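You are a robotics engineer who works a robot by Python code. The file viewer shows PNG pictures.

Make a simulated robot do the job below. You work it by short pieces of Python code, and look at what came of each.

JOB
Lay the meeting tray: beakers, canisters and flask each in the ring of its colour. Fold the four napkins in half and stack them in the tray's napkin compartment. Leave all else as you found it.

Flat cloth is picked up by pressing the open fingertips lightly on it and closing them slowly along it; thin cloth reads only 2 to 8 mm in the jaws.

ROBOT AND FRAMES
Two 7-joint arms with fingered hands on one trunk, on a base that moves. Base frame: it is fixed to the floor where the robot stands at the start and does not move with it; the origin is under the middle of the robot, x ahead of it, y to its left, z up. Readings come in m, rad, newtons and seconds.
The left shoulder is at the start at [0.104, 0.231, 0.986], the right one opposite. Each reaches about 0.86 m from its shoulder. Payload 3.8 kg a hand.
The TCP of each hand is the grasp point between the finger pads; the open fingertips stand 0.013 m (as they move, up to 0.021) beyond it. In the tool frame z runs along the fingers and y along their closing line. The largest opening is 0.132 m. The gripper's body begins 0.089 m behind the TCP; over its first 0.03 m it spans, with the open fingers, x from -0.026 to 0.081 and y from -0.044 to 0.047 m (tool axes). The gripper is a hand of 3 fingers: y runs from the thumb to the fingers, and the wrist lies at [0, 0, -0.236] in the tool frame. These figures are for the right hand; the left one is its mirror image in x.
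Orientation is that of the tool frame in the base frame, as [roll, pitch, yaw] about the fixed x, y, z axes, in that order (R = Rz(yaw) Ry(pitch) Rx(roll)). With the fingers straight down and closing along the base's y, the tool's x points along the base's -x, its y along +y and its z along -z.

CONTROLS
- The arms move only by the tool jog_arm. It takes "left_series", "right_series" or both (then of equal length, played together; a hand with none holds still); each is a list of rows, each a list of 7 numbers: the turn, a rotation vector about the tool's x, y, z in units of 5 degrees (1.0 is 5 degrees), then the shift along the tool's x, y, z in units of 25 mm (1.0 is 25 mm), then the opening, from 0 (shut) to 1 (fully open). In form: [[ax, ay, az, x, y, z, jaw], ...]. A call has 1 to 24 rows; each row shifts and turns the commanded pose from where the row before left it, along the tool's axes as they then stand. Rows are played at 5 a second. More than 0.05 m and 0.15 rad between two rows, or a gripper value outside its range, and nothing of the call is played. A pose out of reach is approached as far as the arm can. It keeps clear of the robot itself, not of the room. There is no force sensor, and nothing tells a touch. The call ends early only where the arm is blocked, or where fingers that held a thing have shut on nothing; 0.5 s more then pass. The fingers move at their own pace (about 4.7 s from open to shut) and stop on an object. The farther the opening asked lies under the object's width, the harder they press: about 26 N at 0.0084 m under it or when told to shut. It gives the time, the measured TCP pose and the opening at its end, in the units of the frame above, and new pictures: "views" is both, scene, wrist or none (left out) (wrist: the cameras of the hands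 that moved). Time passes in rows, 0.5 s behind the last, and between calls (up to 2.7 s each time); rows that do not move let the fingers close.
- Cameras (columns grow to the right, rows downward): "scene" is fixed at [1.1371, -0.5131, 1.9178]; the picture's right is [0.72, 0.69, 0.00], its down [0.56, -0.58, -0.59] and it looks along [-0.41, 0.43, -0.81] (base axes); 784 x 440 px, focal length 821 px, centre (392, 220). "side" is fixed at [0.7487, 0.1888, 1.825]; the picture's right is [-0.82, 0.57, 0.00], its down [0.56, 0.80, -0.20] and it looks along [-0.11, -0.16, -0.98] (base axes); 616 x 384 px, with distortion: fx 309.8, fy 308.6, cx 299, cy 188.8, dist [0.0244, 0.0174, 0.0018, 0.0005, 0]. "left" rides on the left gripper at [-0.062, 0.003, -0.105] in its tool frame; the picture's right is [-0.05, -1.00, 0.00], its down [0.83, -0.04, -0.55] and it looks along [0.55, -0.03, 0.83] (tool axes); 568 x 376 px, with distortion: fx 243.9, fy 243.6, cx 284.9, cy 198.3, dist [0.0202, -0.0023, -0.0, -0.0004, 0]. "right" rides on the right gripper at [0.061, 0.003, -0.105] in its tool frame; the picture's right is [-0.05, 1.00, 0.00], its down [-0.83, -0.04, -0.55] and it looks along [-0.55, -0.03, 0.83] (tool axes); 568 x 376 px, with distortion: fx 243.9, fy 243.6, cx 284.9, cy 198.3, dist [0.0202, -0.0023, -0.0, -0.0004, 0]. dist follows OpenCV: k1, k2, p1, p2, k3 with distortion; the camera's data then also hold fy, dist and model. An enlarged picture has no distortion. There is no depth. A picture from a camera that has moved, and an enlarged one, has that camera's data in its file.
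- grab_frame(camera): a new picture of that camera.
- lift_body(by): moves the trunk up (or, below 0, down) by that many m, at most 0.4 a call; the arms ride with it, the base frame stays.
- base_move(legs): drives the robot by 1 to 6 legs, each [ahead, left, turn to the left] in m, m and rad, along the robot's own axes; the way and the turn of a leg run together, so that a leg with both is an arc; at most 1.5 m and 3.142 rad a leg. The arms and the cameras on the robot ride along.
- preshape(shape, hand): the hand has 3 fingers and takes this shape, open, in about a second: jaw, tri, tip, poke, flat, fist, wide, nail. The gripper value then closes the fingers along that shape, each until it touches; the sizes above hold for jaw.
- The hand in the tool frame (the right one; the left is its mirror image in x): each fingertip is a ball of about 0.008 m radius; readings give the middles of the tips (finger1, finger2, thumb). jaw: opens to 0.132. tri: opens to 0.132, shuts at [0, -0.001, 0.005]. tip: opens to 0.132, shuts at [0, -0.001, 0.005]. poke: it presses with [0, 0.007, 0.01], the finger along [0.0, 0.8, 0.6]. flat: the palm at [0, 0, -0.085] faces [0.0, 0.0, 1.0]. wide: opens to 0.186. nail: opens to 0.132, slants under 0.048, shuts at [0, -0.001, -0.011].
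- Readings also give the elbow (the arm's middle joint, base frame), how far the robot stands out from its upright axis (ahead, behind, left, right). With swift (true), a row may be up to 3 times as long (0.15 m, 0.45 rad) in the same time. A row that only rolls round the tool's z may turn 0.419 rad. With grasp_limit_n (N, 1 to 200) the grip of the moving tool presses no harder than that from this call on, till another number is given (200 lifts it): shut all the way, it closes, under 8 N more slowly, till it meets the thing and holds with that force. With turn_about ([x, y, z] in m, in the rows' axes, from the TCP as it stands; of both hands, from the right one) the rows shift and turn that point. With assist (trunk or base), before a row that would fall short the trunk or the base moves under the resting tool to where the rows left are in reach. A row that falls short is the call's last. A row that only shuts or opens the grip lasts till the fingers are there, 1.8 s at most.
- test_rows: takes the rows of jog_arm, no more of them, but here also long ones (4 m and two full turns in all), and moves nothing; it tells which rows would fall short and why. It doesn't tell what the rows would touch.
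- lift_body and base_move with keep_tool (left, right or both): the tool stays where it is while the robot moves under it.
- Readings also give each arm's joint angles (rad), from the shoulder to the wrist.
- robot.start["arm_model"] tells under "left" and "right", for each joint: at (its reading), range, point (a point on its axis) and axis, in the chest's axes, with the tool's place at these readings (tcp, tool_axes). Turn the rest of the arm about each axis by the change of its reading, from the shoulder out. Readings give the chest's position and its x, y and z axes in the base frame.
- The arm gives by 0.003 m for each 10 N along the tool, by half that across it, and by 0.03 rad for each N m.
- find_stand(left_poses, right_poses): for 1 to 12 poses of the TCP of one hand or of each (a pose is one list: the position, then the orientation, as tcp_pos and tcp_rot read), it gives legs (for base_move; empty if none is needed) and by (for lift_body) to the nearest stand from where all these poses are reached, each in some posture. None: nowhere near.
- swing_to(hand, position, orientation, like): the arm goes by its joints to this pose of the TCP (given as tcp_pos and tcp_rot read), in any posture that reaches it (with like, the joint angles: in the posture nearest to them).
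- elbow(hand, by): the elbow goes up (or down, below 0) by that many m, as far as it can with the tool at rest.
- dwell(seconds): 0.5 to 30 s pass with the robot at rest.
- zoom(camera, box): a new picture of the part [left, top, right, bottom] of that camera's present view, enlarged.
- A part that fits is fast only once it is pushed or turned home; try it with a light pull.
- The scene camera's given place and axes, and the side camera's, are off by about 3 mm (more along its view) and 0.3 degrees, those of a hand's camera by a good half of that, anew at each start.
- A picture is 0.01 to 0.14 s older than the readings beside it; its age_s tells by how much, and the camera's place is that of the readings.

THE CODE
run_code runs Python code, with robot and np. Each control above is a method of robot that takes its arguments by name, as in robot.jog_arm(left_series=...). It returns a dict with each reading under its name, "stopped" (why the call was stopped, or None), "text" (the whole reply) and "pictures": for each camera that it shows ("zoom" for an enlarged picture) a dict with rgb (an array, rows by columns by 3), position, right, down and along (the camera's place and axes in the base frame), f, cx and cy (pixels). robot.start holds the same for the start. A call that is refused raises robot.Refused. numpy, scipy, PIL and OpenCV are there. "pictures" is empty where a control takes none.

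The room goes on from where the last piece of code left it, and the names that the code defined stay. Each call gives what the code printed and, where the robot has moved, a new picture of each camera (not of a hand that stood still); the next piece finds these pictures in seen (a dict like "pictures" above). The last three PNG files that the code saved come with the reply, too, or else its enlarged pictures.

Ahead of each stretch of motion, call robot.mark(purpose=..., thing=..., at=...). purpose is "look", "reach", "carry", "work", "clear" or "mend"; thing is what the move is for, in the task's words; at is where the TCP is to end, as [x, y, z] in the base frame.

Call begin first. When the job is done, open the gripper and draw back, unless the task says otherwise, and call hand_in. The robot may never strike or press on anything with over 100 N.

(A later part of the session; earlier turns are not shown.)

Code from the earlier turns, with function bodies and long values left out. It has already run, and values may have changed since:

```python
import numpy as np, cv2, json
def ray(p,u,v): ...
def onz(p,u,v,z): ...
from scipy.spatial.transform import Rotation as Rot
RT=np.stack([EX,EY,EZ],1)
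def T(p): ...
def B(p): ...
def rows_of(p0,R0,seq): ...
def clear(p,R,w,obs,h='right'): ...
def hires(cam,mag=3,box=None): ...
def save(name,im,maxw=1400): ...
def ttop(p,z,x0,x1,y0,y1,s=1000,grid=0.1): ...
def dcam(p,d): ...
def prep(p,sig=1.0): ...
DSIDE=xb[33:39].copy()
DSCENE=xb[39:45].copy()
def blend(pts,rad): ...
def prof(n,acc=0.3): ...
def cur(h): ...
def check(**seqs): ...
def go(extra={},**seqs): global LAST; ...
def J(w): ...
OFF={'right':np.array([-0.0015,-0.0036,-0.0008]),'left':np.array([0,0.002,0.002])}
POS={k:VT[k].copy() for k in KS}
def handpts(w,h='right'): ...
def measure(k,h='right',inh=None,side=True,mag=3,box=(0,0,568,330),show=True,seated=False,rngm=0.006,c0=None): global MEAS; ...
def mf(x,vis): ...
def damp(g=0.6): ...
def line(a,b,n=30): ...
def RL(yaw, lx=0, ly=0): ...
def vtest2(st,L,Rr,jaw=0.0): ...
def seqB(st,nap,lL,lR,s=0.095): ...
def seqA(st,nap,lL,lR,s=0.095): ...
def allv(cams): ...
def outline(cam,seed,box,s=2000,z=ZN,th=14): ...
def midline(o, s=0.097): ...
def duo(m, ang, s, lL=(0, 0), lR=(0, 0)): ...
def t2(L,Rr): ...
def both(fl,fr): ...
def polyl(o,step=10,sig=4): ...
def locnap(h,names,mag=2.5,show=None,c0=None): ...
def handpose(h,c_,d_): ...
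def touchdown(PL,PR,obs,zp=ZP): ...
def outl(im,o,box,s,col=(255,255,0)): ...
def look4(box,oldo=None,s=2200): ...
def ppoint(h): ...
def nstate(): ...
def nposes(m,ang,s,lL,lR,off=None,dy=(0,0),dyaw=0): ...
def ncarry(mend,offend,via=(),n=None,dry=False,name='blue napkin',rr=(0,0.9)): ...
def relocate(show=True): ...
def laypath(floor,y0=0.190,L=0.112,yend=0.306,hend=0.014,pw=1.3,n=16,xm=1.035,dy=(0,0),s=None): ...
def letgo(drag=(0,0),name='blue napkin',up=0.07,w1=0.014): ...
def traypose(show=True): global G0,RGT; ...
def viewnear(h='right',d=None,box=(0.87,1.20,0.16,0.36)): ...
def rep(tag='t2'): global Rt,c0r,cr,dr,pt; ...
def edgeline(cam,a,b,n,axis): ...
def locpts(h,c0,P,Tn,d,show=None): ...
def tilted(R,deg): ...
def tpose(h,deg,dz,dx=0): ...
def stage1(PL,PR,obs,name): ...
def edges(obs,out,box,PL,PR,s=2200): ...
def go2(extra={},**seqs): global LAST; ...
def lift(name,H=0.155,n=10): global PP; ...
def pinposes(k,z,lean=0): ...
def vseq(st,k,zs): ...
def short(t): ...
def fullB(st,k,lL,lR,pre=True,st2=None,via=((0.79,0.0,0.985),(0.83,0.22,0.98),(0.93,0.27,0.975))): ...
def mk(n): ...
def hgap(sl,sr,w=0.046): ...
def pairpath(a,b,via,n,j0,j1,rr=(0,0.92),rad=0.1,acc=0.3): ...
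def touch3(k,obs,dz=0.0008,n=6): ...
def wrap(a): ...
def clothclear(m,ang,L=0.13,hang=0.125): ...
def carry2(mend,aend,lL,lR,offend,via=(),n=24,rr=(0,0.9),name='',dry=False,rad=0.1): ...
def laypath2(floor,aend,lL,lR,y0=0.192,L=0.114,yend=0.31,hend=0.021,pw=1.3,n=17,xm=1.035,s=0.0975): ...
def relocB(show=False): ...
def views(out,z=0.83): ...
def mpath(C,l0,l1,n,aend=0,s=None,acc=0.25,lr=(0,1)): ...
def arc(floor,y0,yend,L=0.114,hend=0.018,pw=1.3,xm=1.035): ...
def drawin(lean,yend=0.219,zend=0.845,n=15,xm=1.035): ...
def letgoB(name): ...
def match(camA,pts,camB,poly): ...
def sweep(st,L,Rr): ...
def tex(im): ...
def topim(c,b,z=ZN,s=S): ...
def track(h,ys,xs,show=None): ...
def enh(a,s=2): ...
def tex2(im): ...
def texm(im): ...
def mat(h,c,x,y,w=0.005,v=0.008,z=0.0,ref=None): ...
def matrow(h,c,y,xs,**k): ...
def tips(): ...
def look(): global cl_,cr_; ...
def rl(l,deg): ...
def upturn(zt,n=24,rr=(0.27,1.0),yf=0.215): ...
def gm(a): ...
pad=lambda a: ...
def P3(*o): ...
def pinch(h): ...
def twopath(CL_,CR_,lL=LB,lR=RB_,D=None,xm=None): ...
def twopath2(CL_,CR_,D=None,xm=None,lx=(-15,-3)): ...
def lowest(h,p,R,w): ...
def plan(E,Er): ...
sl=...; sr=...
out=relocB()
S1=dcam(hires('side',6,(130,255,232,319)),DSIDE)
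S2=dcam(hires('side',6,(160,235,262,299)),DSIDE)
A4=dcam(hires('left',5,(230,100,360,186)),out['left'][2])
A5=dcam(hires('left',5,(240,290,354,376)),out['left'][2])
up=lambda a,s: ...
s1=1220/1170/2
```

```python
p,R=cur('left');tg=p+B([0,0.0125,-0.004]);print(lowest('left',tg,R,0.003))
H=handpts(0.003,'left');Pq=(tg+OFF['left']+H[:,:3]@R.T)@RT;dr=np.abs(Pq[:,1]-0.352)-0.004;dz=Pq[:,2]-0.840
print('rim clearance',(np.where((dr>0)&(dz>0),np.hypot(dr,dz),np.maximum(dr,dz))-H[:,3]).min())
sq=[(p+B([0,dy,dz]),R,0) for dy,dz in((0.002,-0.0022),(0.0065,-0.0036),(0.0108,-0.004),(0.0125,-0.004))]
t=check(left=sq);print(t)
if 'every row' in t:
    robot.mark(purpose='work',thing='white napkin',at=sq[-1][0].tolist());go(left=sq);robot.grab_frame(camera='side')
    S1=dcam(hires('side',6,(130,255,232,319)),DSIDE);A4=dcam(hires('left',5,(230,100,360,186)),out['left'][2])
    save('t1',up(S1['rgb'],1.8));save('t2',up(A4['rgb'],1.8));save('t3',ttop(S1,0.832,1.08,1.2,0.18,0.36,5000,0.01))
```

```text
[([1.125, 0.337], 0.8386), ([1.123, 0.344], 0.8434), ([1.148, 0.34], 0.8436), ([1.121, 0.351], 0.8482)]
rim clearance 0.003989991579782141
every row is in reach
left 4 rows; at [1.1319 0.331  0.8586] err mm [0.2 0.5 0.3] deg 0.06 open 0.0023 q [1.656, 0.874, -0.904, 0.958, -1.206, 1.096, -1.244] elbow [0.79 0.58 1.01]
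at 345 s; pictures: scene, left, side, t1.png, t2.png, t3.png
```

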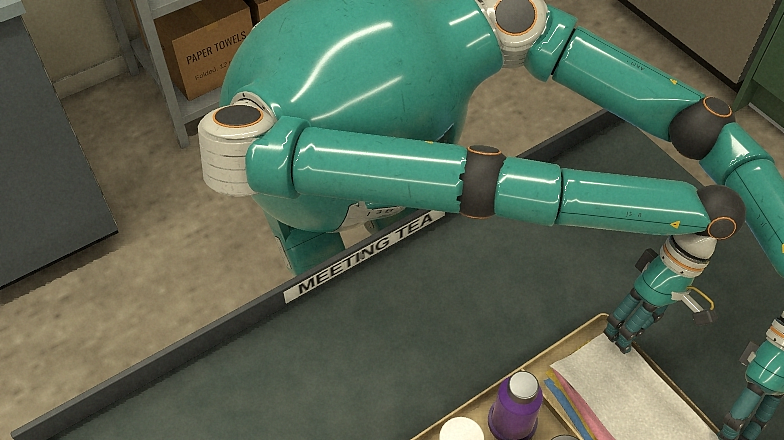

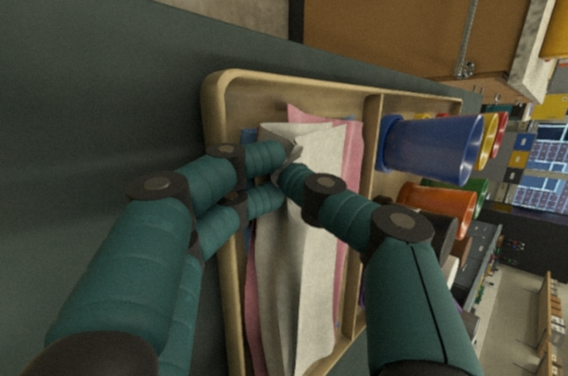

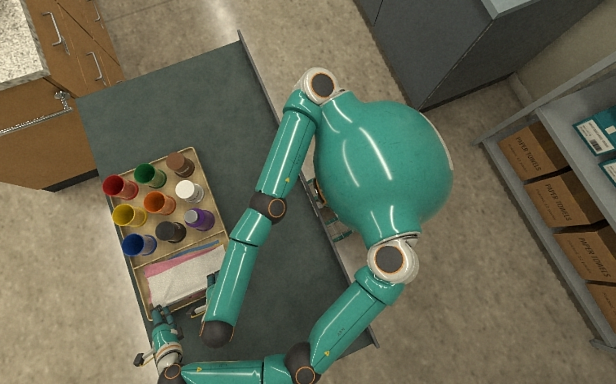

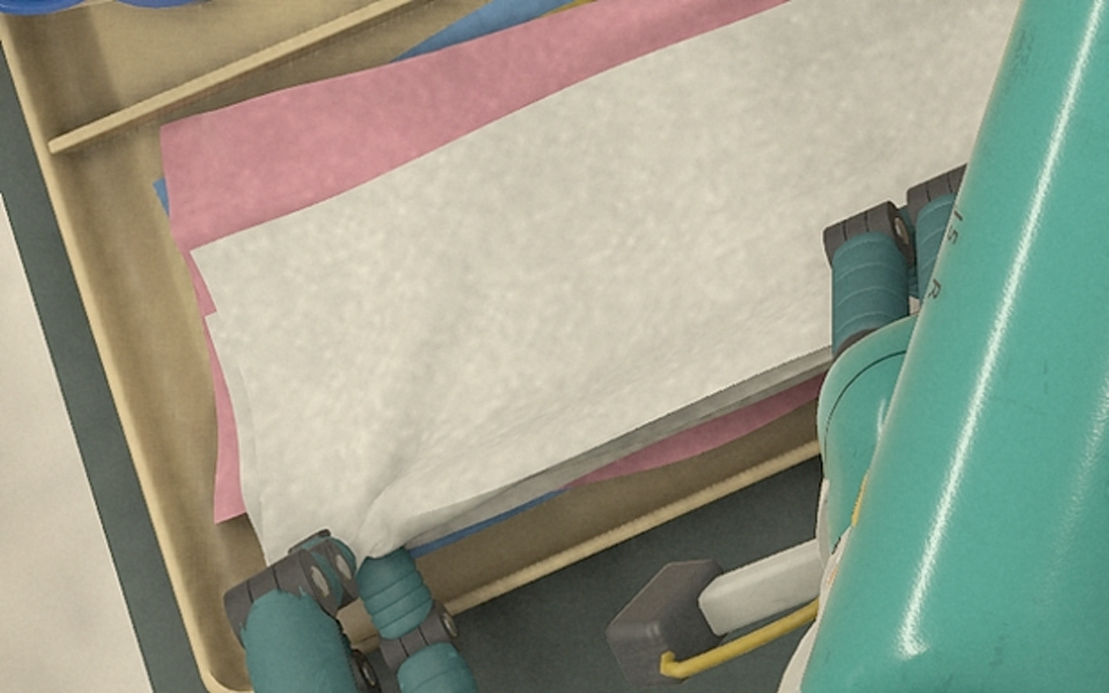

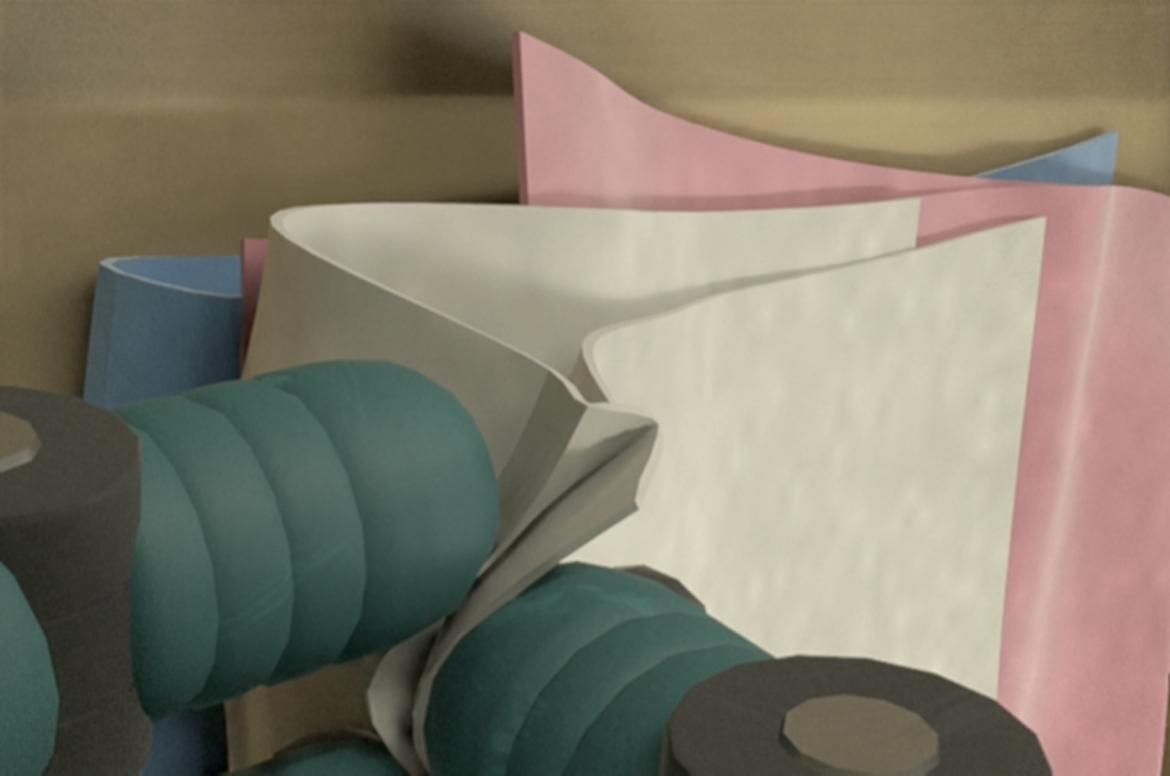

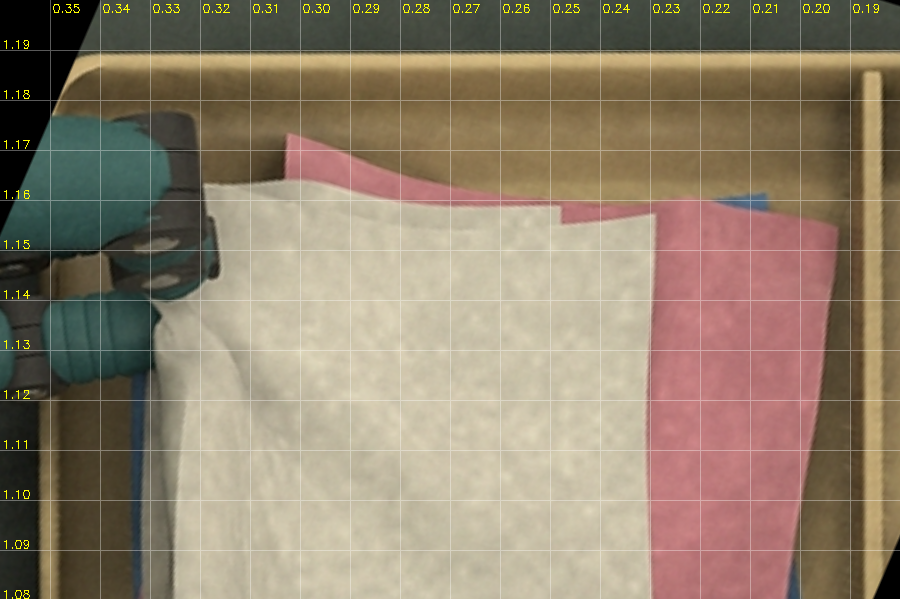

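```python
sq={}
prog=((0.011,0.0015,0.0),(0.017,0.004,0.001),(0.023,0.007,0.005),(0.029,0.010,0.013),(0.035,0.013,0.027),(0.041,0.016,0.047),(0.047,0.019,0.07),(0.053,0.021,0.09),(0.058,0.022,0.10))
for h,sg in(('left',-1.0),('right',0.55)):
    p,R=cur(h);sq[h]=[(p+R@np.array([0,sg*dy,-dz]),R,J(w)) for w,dy,dz in prog]
    for (pp,RR_,jj) in sq[h][:5]:
        H=handpts(max(jj*0.132-0.006,0.003),h);Pq=(pp+OFF[h]+H[:,:3]@RR_.T)@RT;dr=np.abs(Pq[:,1]-0.352)-0.004;dz=Pq[:,2]-0.840
        print(h,'rim',round((np.where((dr>0)&(dz>0),np.hypot(dr,dz),np.maximum(dr,dz))-H[:,3]).min(),4),'low',round((Pq[:,2]-H[:,3]).min(),4),end=' | ')
t=check(**sq);print(t,hgap(sq['left'],sq['right'],0.058).min())
if 'every row' in t:
    robot.mark(purpose='clear',thing='white napkin',at=sq['right'][-1][0].tolist());go(**sq);robot.grab_frame(camera='side')
    box=(0.87,1.20,0.16,0.37)
    A=dcam(hires('scene',5,(520,300,740,440)),DSCENE);Bc=dcam(hires('side',6,(130,225,250,325)),DSIDE)
    save('t3',np.hstack([ttop(x,0.835,*box,2900,0.02) for x in(A,Bc)]))
    save('t1',gm(hires('left',2.5,(150,60,480,376))['rgb']));save('t2',gm(hires('right',2.5,(150,0,480,260))['rgb']))
```

```text
left rim 0.0046 low 0.8393 | left rim 0.0042 low 0.8396 | left rim 0.0045 low 0.8423 | left rim 0.0079 low 0.8478 | left rim 0.0174 low 0.8574 | right rim 0.0151 low 0.8482 | right rim 0.014 low 0.8484 | right rim 0.0148 low 0.8514 | right rim 0.0191 low 0.8581 | right rim 0.0302 low 0.8702 | right hand would fall short: row 5, 6, 7, 8 (row 5: the arm is stretched; short by 0.014 m and 0.0 rad; no clear posture reaches the last pose from here; it does with the base 0.071 m ahead and 0.071 to the left; it does with the tool turned by [0.506, -0.105, 0.035] rad about the base axes; with assist the robot looks for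 a place from which the rows are in reach) 0.037
at 345 s; pictures: scene, side
```

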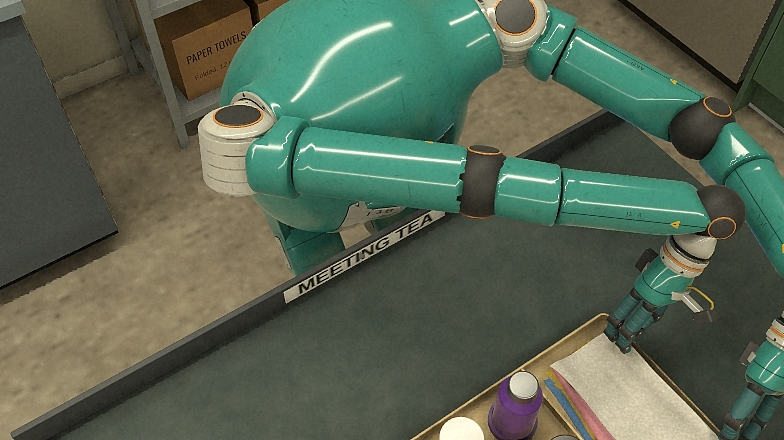

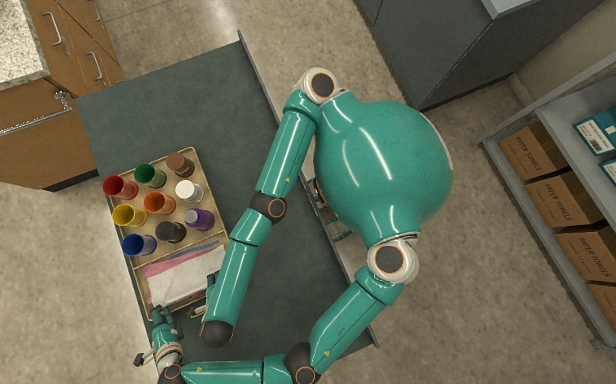

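```python
def unlean(R,deg): return RT@Rot.from_euler('x',deg,degrees=True).as_matrix()@RT.T@R
pl,Rl=cur('left');pr,Rr_=cur('right')
ws=(0.011,0.017,0.023,0.029,0.035,0.041,0.047,0.053)
sq={'left':[(pl+Rl@np.array([0,-dy,-dz]),unlean(Rl,a),J(w)) for w,(dy,dz,a) in zip(ws,((0.0015,0,0),(0.004,0.001,0),(0.007,0.005,0),(0.010,0.013,0),(0.015,0.025,1.5),(0.023,0.04,4),(0.032,0.052,7),(0.037,0.058,9)))],
    'right':[(pr+B([dx,dy,dz]),unlean(Rr_,a),J(w)) for w,(dx,dy,dz,a) in zip(ws,((0,0,0.0005,0),(0,0.0003,0.002,0),(0,0.001,0.007,1),(0,0.003,0.015,3),(-0.001,0.006,0.028,6),(-0.004,0.008,0.045,9),(-0.008,0.008,0.06,12),(-0.011,0.008,0.068,14)))]}
t=check(**sq);print(t,hgap(sq['left'],sq['right'],0.058).min(),[T(s[-1][0]).round(3) for s in sq.values()])
if 'every row' in t:
    robot.mark(purpose='clear',thing='white napkin',at=sq['right'][-1][0].tolist());go(**sq);robot.grab_frame(camera='side')
    box=(0.87,1.20,0.16,0.37)
    A=dcam(hires('scene',5,(520,300,740,440)),DSCENE);Bc=dcam(hires('side',6,(130,225,250,325)),DSIDE)
    save('t3',np.hstack([ttop(x,0.835,*box,2900,0.02) for x in(A,Bc)]))
    save('t1',gm(hires('left',2.5,(150,60,480,376))['rgb']));save('t2',gm(hires('right',2.5,(150,0,480,260))['rgb']))
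```

```text
every row is in reach 0.041 [array([1.116, 0.344, 0.924]), array([0.928, 0.338, 0.933])]
left 8 rows; at [1.1159 0.3441 0.9239] err mm [ 0.1 -0.1 -0.3] deg 0.37 open 0.0515 q [1.796, 0.972, -0.967, 1.098, -1.299, 1.211, -1.058] elbow [0.79 0.6  1.06]
right 8 rows; at [0.9292 0.3391 0.9333] err mm [1.4 1.2 0. ] deg 0.08 open 0.0517 q [2.478, 0.148, -1.695, 0.84, 2.007, -1.634, 2.716] elbow [0.77 0.12 1.18]
at 347 s; pictures: scene, right, left, side, t3.png, t1.png, t2.png
```

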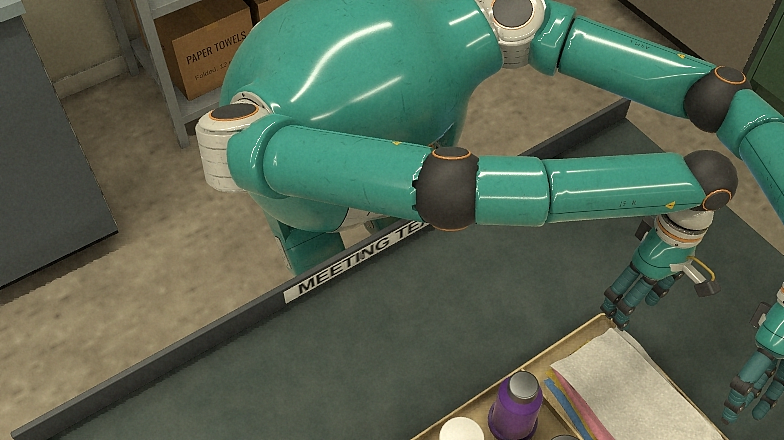

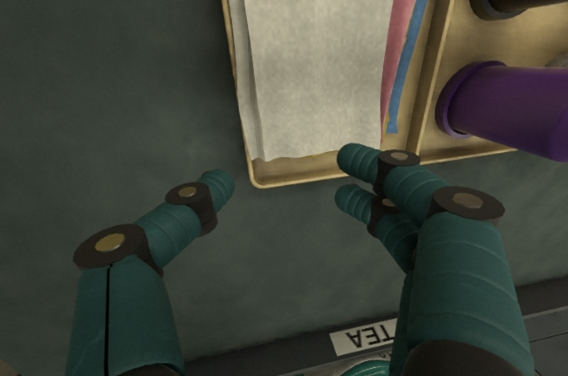

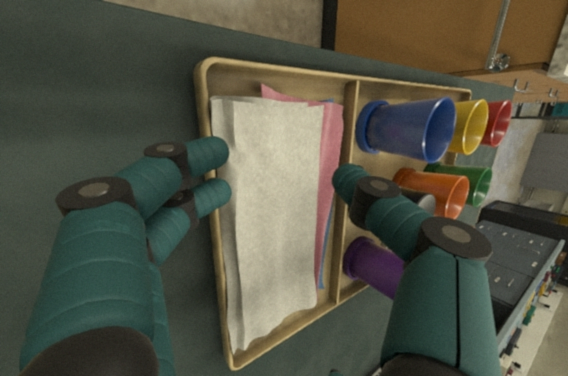

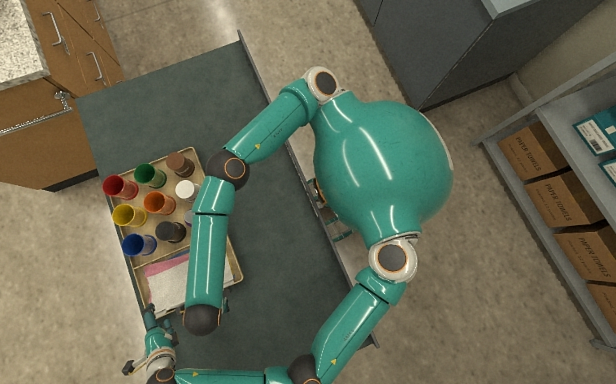

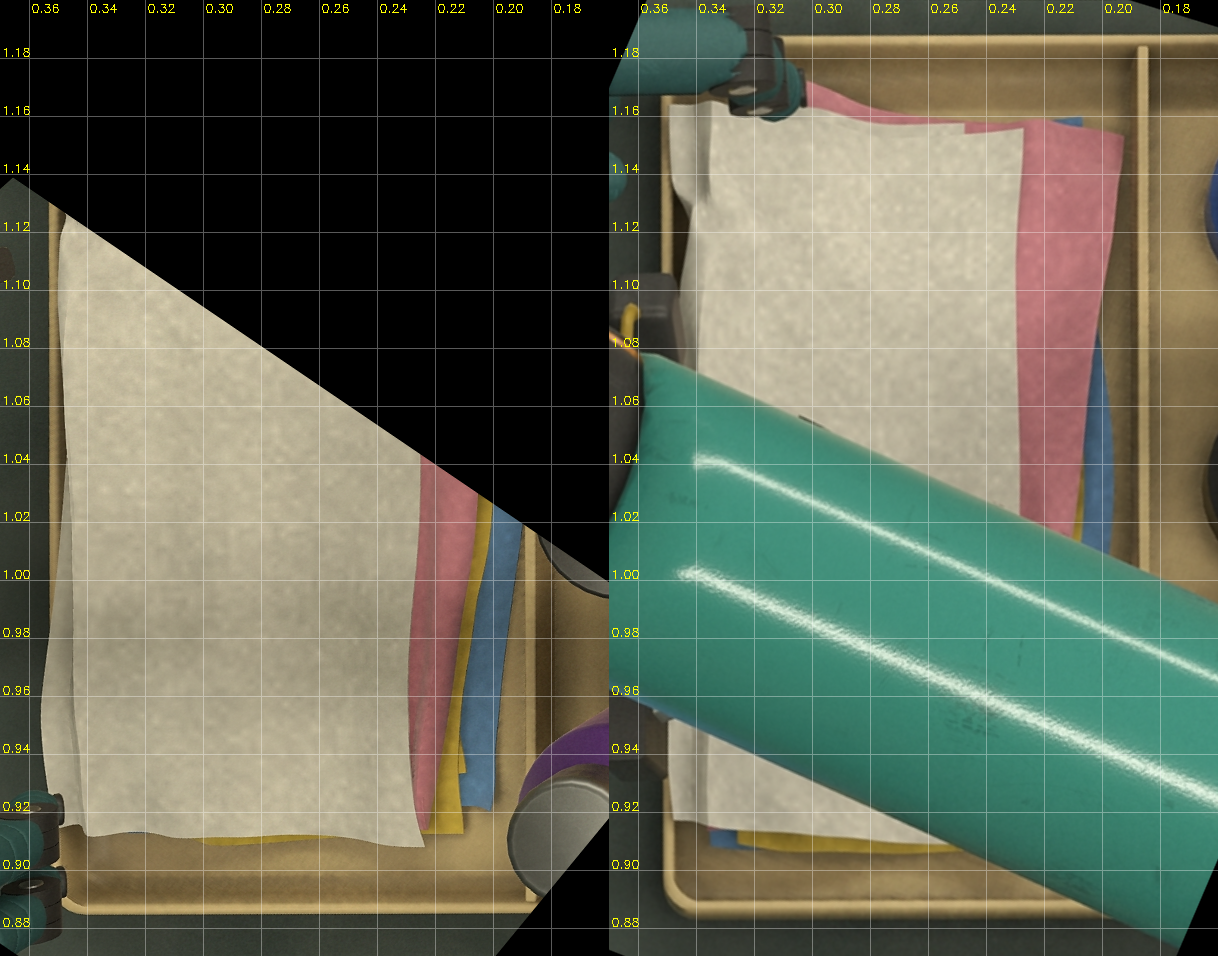

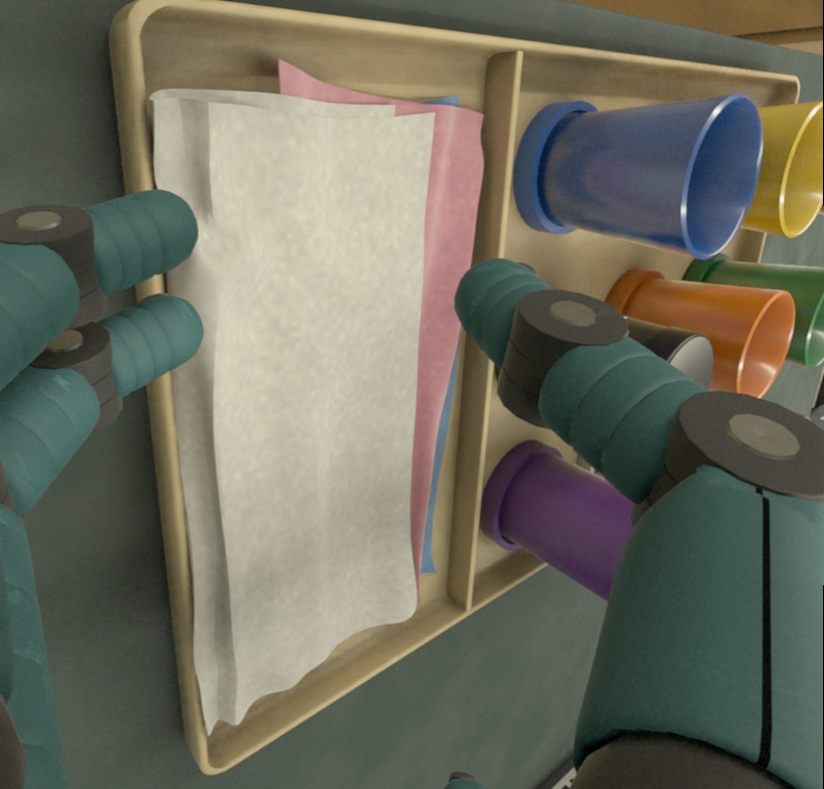

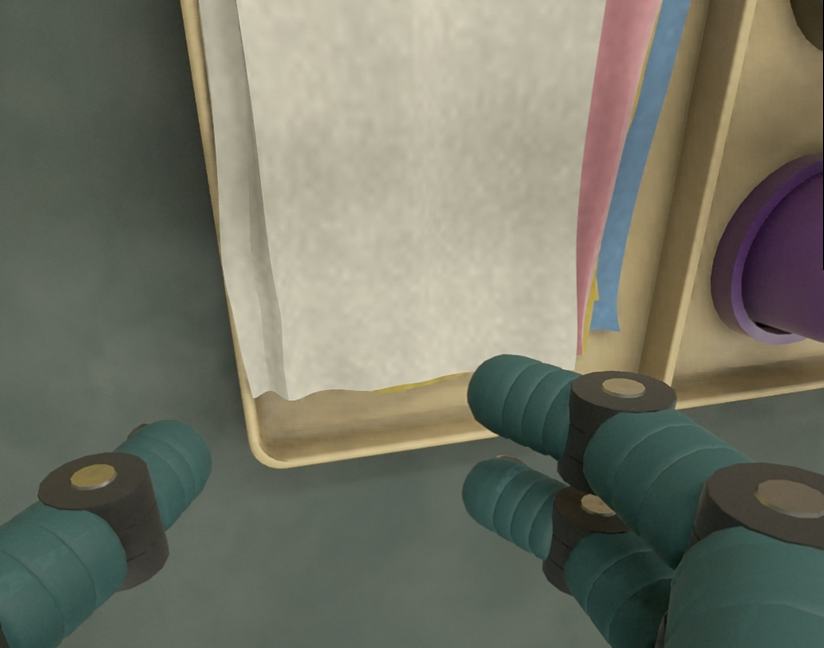

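```python
out=relocB()
FL=dcam(hires('left',5,(195,70,310,146)),out['left'][2]);NL=dcam(hires('left',5,(200,300,314,376)),out['left'][2]);NR=dcam(hires('right',5,(215,110,329,186)),out['right'][2])
SN=dcam(hires('side',6,(185,250,287,314)),DSIDE);SF=dcam(hires('side',6,(120,270,222,334)),DSIDE);SC=dcam(hires('scene',6,(570,300,700,373)),DSCENE)
def fit2(a,w=760,h=480):
    o=np.zeros((h,w,3),np.uint8);a=gm(a)[:h,:w];o[:a.shape[0],:a.shape[1]]=a;return o
save('t1',np.vstack([np.hstack([fit2(NL['rgb']),fit2(NR['rgb'])]),np.hstack([fit2(SN['rgb']),fit2(SC['rgb'])])]))
save('t2',np.hstack([fit2(FL['rgb']),fit2(SF['rgb'])]))
```

```text
cam left shift(table) mm [2.19 2.15 4.16] rot mrad [ 3.8 -0.7 -7.3] n 462 med 0.208 in 0.68
cam right shift(table) mm [ 7.71 -4.18  0.69] rot mrad [-3.4 -0.1  0.7] n 127 med 0.082 in 0.94
{'right': array([ 6.7, -5.2,  0.8]), 'left': array([2.7, 5.3, 2.3])} (array([1.0285, 0.338 , 0.9232]), np.float64(4.2272941086889855), np.float64(0.09239307844037424))
at 347 s; pictures: t1.png, t2.png
```

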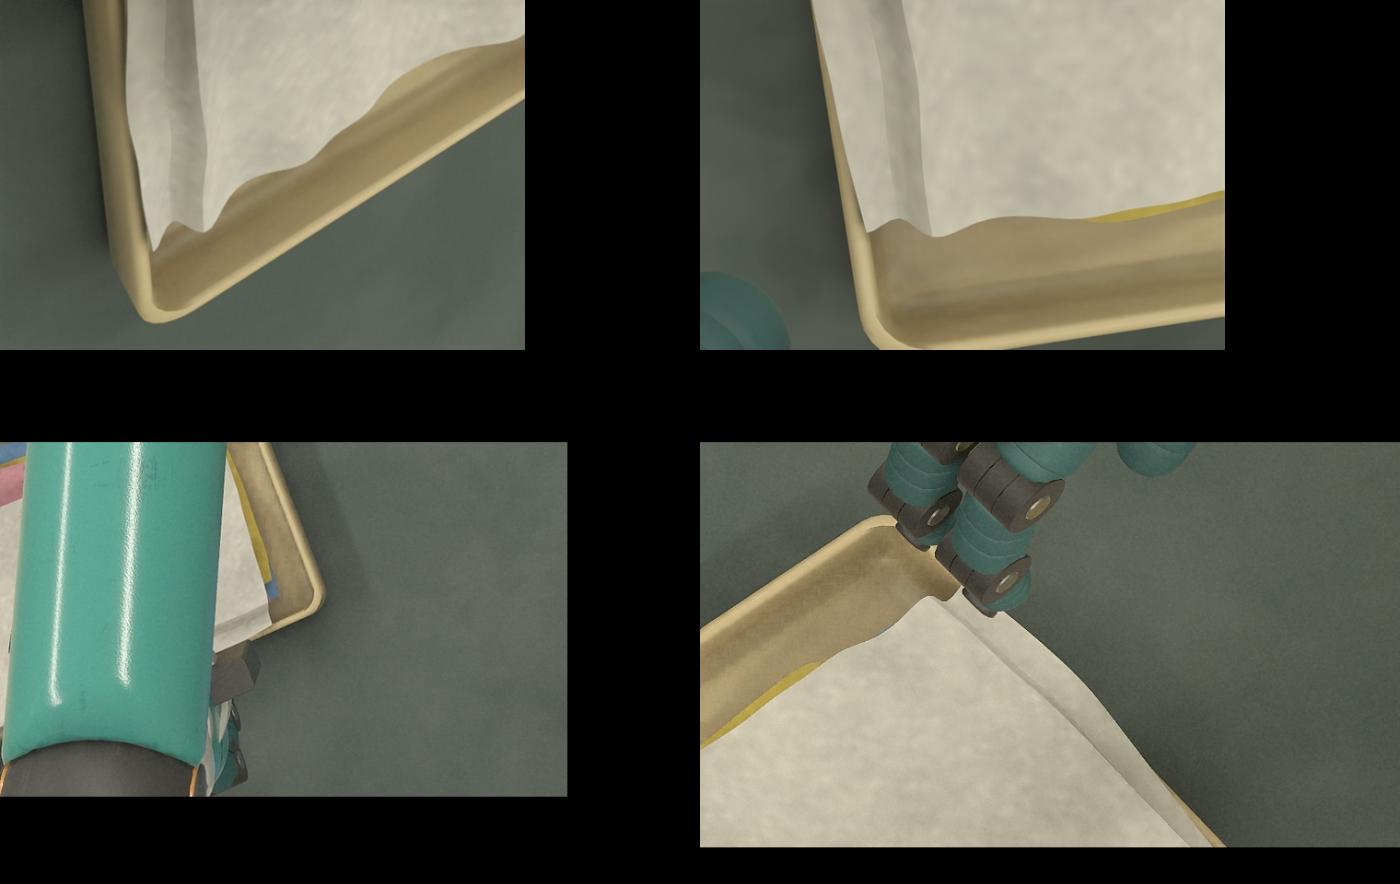

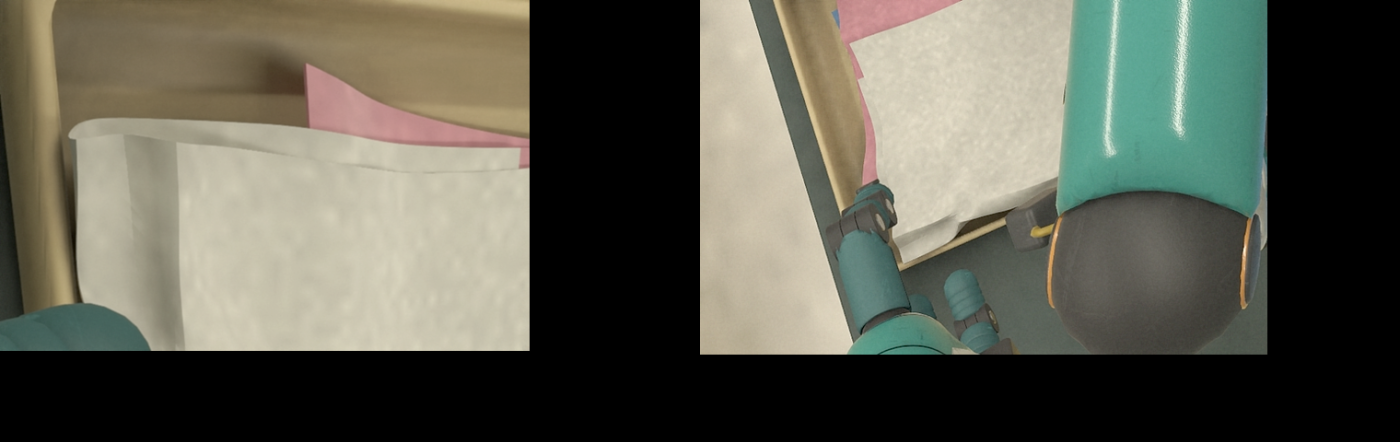

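```python
k=1520/1400
print('near fold',P3((NL,154*k,252*k),(NR,867*k-760,233*k),(SN,272*k,624*k-480),(SC,962*k-760,588*k-480)))
print('near crest',P3((NL,204*k,233*k),(NR,932*k-760,237*k),(SC,931*k-760,597*k-480)))
print('far fold',P3((FL,70*k,137*k),(SF,902*k-760,262*k)))
print('rim in/out (side)',T(onz(SN,290*k,613*k-480,0.84)),T(onz(SN,292*k,618*k-480,0.84)))
print('rim (right cam)',T(onz(NR,868*k-760,250*k,0.839)),T(onz(NR,853*k-760,250*k,0.839)))
for v in(20,60,100,150):
    u={20:815,60:824,100:834,150:846}[v];print([T(onz(NR,u*k-760,v*k,z)).round(4).tolist() for z in(0.843,0.85)])
```

```text
near fold (array([0.9159, 0.3474, 0.8412]), [0.0012, 0.0006, 0.0004, 0.0018])
near crest (array([0.9144, 0.3361, 0.8434]), [0.0005, 0.0006, 0.0008])
far fold (array([1.1591, 0.3491, 0.8447]), [0.0008, 0.0008])
rim in/out (side) [0.9052 0.3462 0.84  ] [0.9051 0.3492 0.84  ]
rim (right cam) [0.9111 0.3478 0.839 ] [0.9115 0.3506 0.839 ]
[[0.9544, 0.3513, 0.843], [0.9557, 0.3513, 0.85]]
[[0.9478, 0.3508, 0.843], [0.9493, 0.3508, 0.85]]
[[0.9409, 0.3501, 0.843], [0.9427, 0.3502, 0.85]]
[[0.9319, 0.3493, 0.843], [0.9341, 0.3494, 0.85]]
at 347 s; pictures: none, as the robot has not moved
```

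```python
def glide(h,P,R1,n,j0,j1,via=()):
    p,R=cur(h);C=blend([p]+[B(v) for v in via]+[B(P)],0.08);L=np.r_[0,np.cumsum(np.linalg.norm(np.diff(C,axis=0),axis=1))];rv=Rot.from_matrix(R.T@R1).as_rotvec()
    return [(np.array([np.interp(t*L[-1],L,C[:,i]) for i in range(3)]),R@Rot.from_rotvec(rv*t).as_matrix(),min(1,j0+(j1-j0)*(k+1)/(n-1))) for k,t in enumerate(prof(n,0.35))]
n=15
for PRt,lr in(([0.785,0.20,0.945],-28),([0.80,0.19,0.95],-22),([0.80,0.17,0.96],-12)):
    sr=glide('right',PRt,RL(-180,lr,-3),n,J(0.053),1.0);sl=glide('left',[0.90,0.49,0.99],RL(0,-20,10),n,J(0.053),1.0)
    t=check(left=sl,right=sr);cl=min((clear(pp+OFF[h],RR_,jj*0.132,POS,h) for h,sq in(('left',sl),('right',sr)) for pp,RR_,jj in sq),key=lambda x:x[0]);g=min(hgap([a],[b],a[2]*0.132)[0] for a,b in zip(sl,sr))
    print(PRt,t[:400],cl,g,min(lowest(h,pp,RR_,jj*0.132)[0][1] for h,sq in(('left',sl),('right',sr)) for pp,RR_,jj in sq))
    if 'every row' in t and cl[0]>0.03 and g>0.02:
        robot.mark(purpose='clear',thing='white napkin',at=sr[-1][0].tolist());go(left=sl,right=sr);robot.grab_frame(camera='side')
        box=(0.87,1.20,0.16,0.37)
        A=dcam(hires('scene',5,(520,300,740,440)),DSCENE);Bc=dcam(hires('side',6,(130,225,250,325)),DSIDE)
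        save('t3',np.hstack([ttop(x,0.835,*box,2900,0.02) for x in(A,Bc)]))
        save('t1',gm(hires('right',4,(60,0,330,130))['rgb']));save('t2',hires('side',4,(85,135,260,330)))
        break
```

```text
[0.785, 0.2, 0.945] right hand would fall short: row 8, 9, 10, 11, 12, 13, 14 (row 8: joint 1, 7 at its end (1 is at the shoulder); short by 0.01 m and 0.035 rad; another posture of the arm reaches the last pose; with assist the robot looks for a place from which the rows are in reach) (np.float64(0.062186737037749816), 'purple') 0.046 0.8901
[0.8, 0.19, 0.95] right hand would fall short: row 9, 10, 11, 12, 13, 14 (row 9: joint 1, 7 at its end (1 is at the shoulder); short by 0.009 m and 0.017 rad; another posture of the arm reaches the last pose; with assist the robot looks for a place from which the rows are in reach) (np.float64(0.05082506232096769), 'purple') 0.046 0.8901
[0.8, 0.17, 0.96] right hand would fall short: row 12, 13 (row 12: joint 1, 7 at its end (1 is at the shoulder); short by 0.009 m and 0.017 rad; another posture of the arm reaches the last pose; with assist the robot looks for a place from which the rows are in reach) (np.float64(0.04485648436639936), 'purple') 0.046 0.8901
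at 347 s; pictures: scene, side
```

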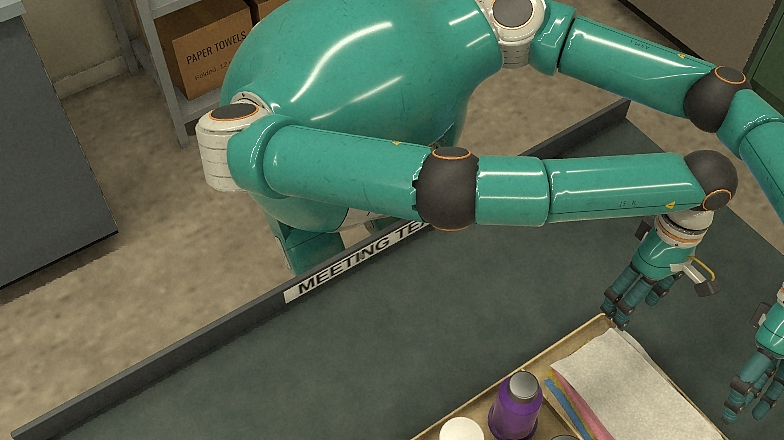

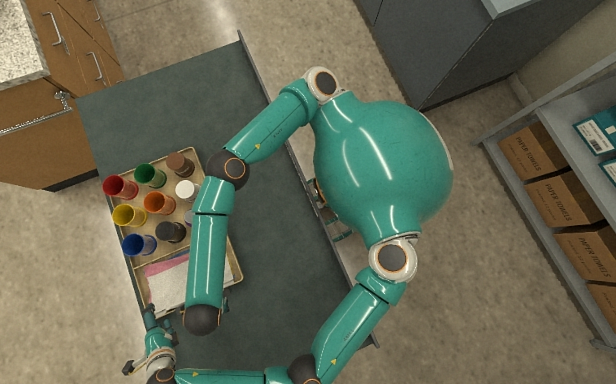

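```python
for PRt,yw,lr in(([0.775,0.26,0.945],-115,-20),([0.78,0.26,0.95],-105,-12),([0.78,0.22,0.96],-100,-5)):
    sr=glide('right',PRt,RL(yw,lr,0),n,J(0.053),1.0);sl=glide('left',[0.90,0.51,0.99],RL(10,-20,10),n,J(0.053),1.0)
    r=np.array(rows_of(*cur('right'),sr)+rows_of(*cur('left'),sl));mr=np.radians(np.linalg.norm(r[:,:3],axis=1).max()*5)
    t=check(left=sl,right=sr);cl=min((clear(pp+OFF[h],RR_,jj*0.132,POS,h) for h,sq in(('left',sl),('right',sr)) for pp,RR_,jj in sq),key=lambda x:x[0]);g=min(hgap([a],[b],a[2]*0.132)[0] for a,b in zip(sl,sr))
    print(PRt,t[:400],cl,g,mr,min(lowest(h,pp,RR_,jj*0.132)[0][1] for h,sq in(('left',sl),('right',sr)) for pp,RR_,jj in sq))
    if 'every row' in t and cl[0]>0.03 and g>0.02 and mr<0.149:
        robot.mark(purpose='clear',thing='white napkin',at=sr[-1][0].tolist());go(left=sl,right=sr);robot.grab_frame(camera='side')
        box=(0.87,1.20,0.16,0.37)
        A=dcam(hires('scene',5,(520,300,740,440)),DSCENE);Bc=dcam(hires('side',6,(130,225,250,325)),DSIDE)
        save('t3',np.hstack([ttop(x,0.835,*box,2900,0.02) for x in(A,Bc)]))
        save('t1',gm(hires('right',3.5,(340,0,568,250))['rgb']));save('t2',hires('side',4,(85,135,260,330)))
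        break
```

```text
[0.775, 0.26, 0.945] every row is in reach (np.float64(0.08631779869207908), 'purple') 0.045 0.10171251052765776 0.8901
left 15 rows; at [0.8997 0.5099 0.9897] err mm [-0.3 -0.1 -0.3] deg 0.22 open 0.132 q [1.773, 1.777, -0.923, 2.077, -1.335, 1.368, -0.585] elbow [0.6  0.74 1.15]
right 15 rows; at [0.7744 0.2601 0.9444] err mm [-0.6  0.1 -0.6] deg 0.27 open 0.132 q [2.625, 0.634, -1.569, 2.126, 1.723, -1.33, 2.456] elbow [ 0.76 -0.02  1.26]
at 350 s; pictures: scene, right, left, side, t3.png, t1.png, t2.png
```

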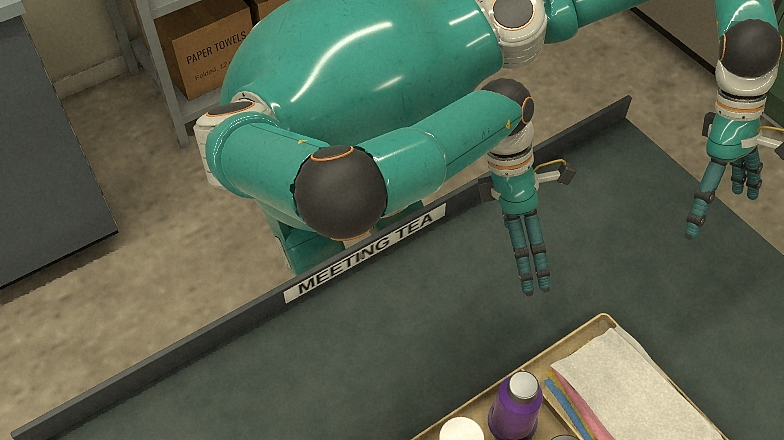

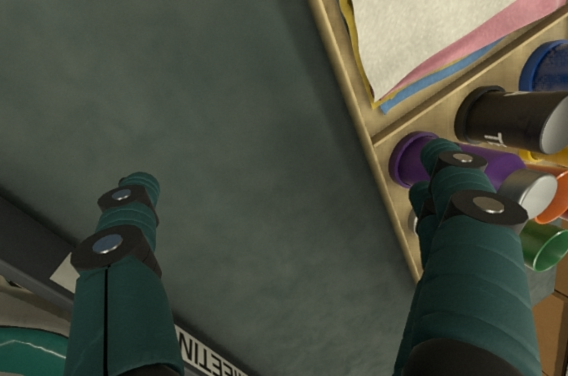

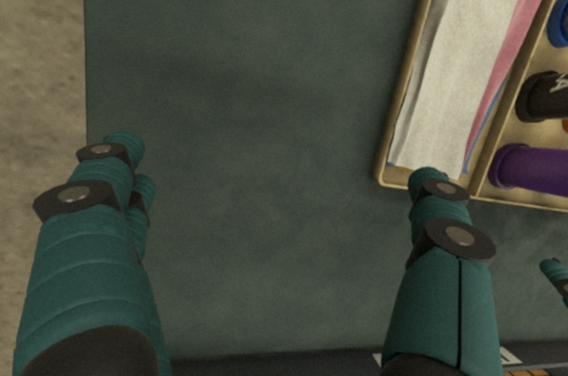

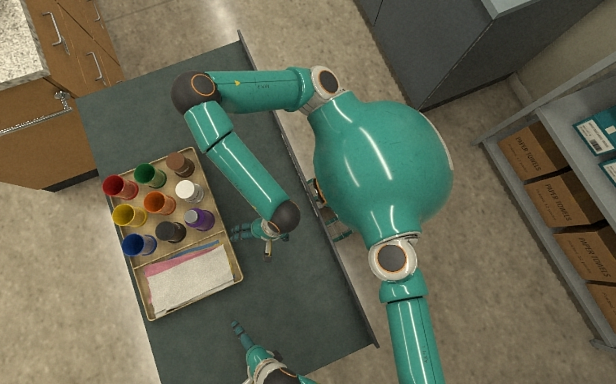

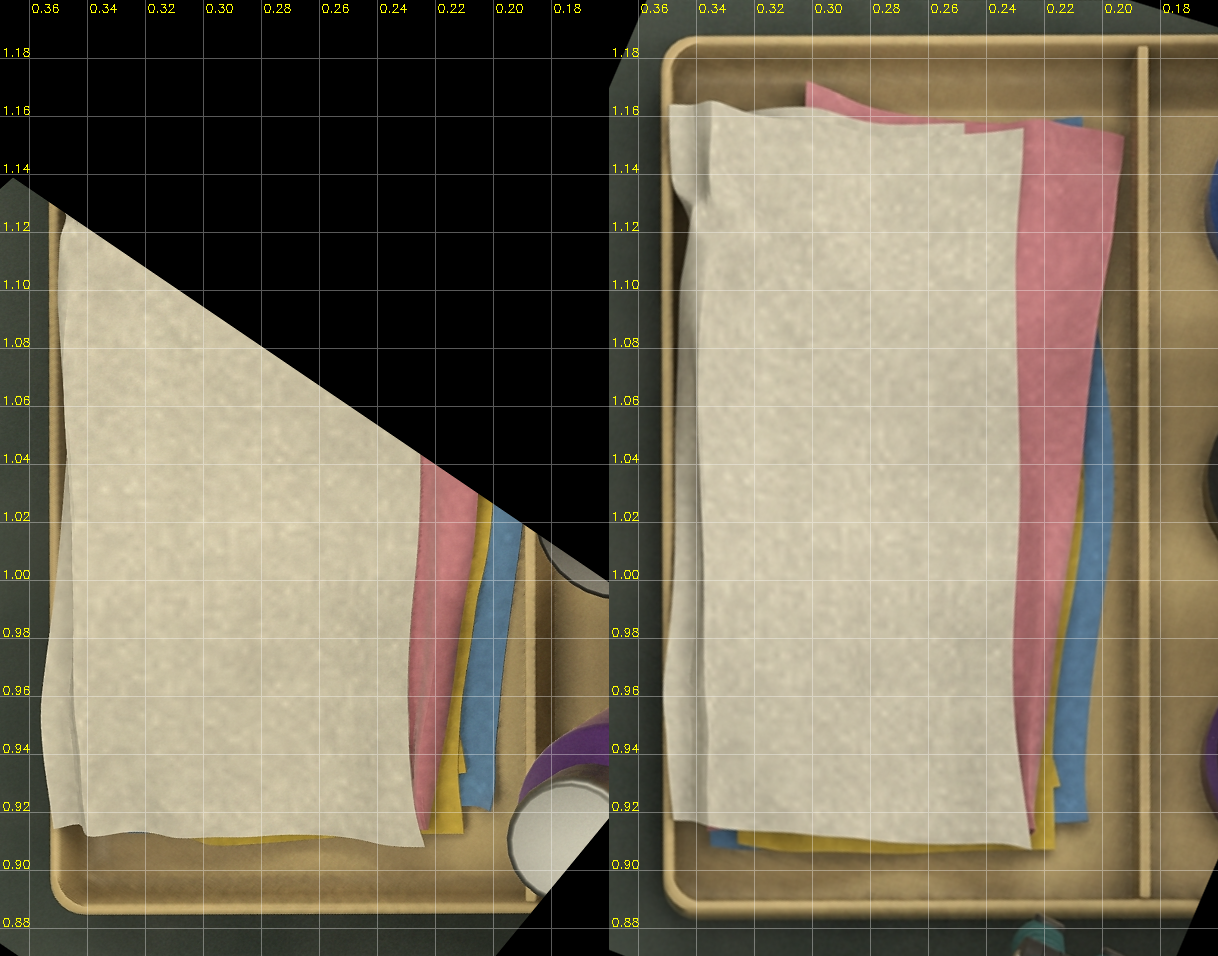

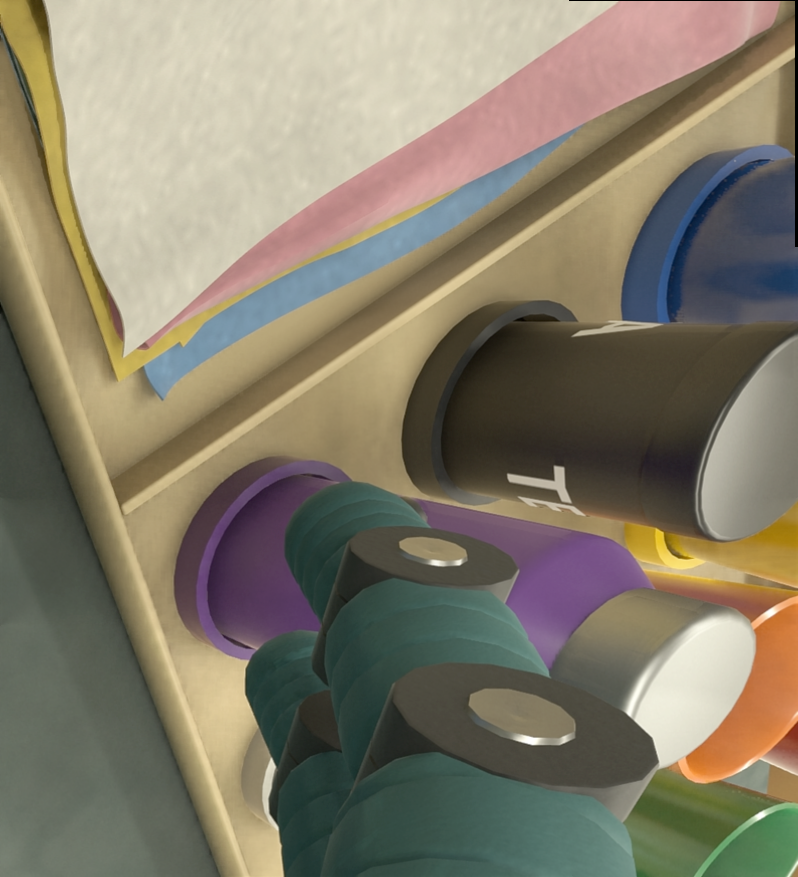

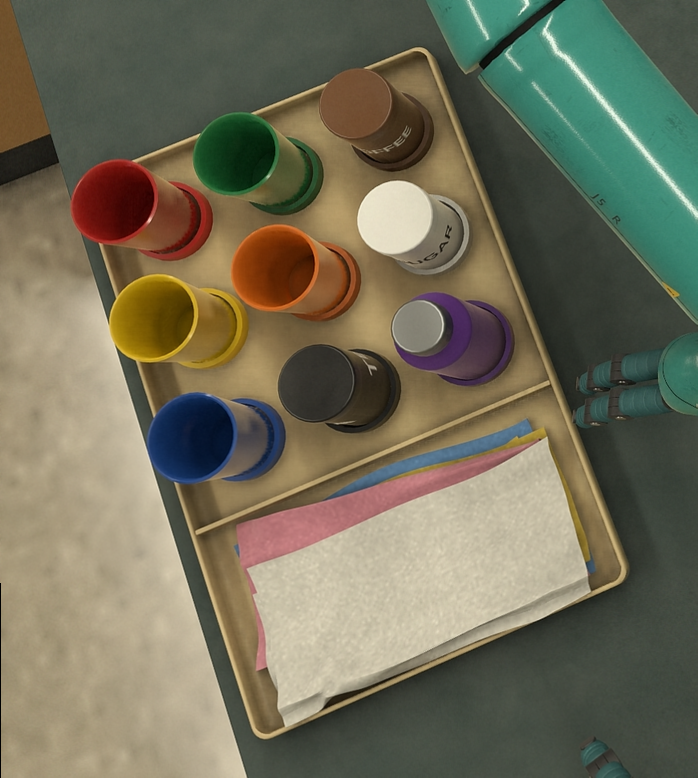

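```python
traypose(False)
cams=[prep(dcam(hires('side',6,(95,140,230,265)),DSIDE)),prep(dcam(hires('scene',4,(420,350,620,440)),DSCENE))]
allv(cams)
a=hires('right',6,(320,0,415,120))['rgb'];save('t1',up(a,1.6))
g=ttop(dcam(hires('side',6,(130,225,250,325)),DSIDE),0.838,0.89,1.18,0.19,0.36,3300,0)
gg=cv2.GaussianBlur(cv2.cvtColor(g,cv2.COLOR_RGB2GRAY).astype(np.float32),(0,0),3);m=np.median(gg[200:700,150:350])
g2=ttop(dcam(hires('scene',5,(520,300,740,440)),DSCENE),0.838,0.89,1.18,0.19,0.36,3300,0);g2=cv2.GaussianBlur(cv2.cvtColor(g2,cv2.COLOR_RGB2GRAY).astype(np.float32),(0,0),3);m2=np.median(g2[500:800,150:350])
save('t2',np.hstack([np.repeat(np.clip(128+(x-mm)*5,0,255).astype(np.uint8)[...,None],3,2) for x,mm in((gg,m),(g2,m2))]))
save('t3',robot.grab_frame(camera='side')['pictures']['side']['rgb'])
```

```text
tray moved mm [-0. -0.] deg 0.0 now [1.0367 0.0337 0.8326 0.003  0.0963] [(981, 0.13), (84, 0.16)]
black [-0.4 -1.3 -0.5] [62, 14]
green [0.5 0.4 0.2] [95, 0]
red [0.1 0.3 1.7] [99, 0]
brown [-0.5 -0.8  0.4] [63, 0]
white [ 1.5 -0.5 -0.7] [62, 36]
blue [-0.6  0.5  0.2] [95, 0]
purple [ 1.  -0.7  0.7] [59, 59]
orange [0.7 0.4 0.1] [98, 0]
yellow [ 0.1  0.3 -1.2] [97, 0]
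at 350 s; pictures: t1.png, t2.png, t3.png
```

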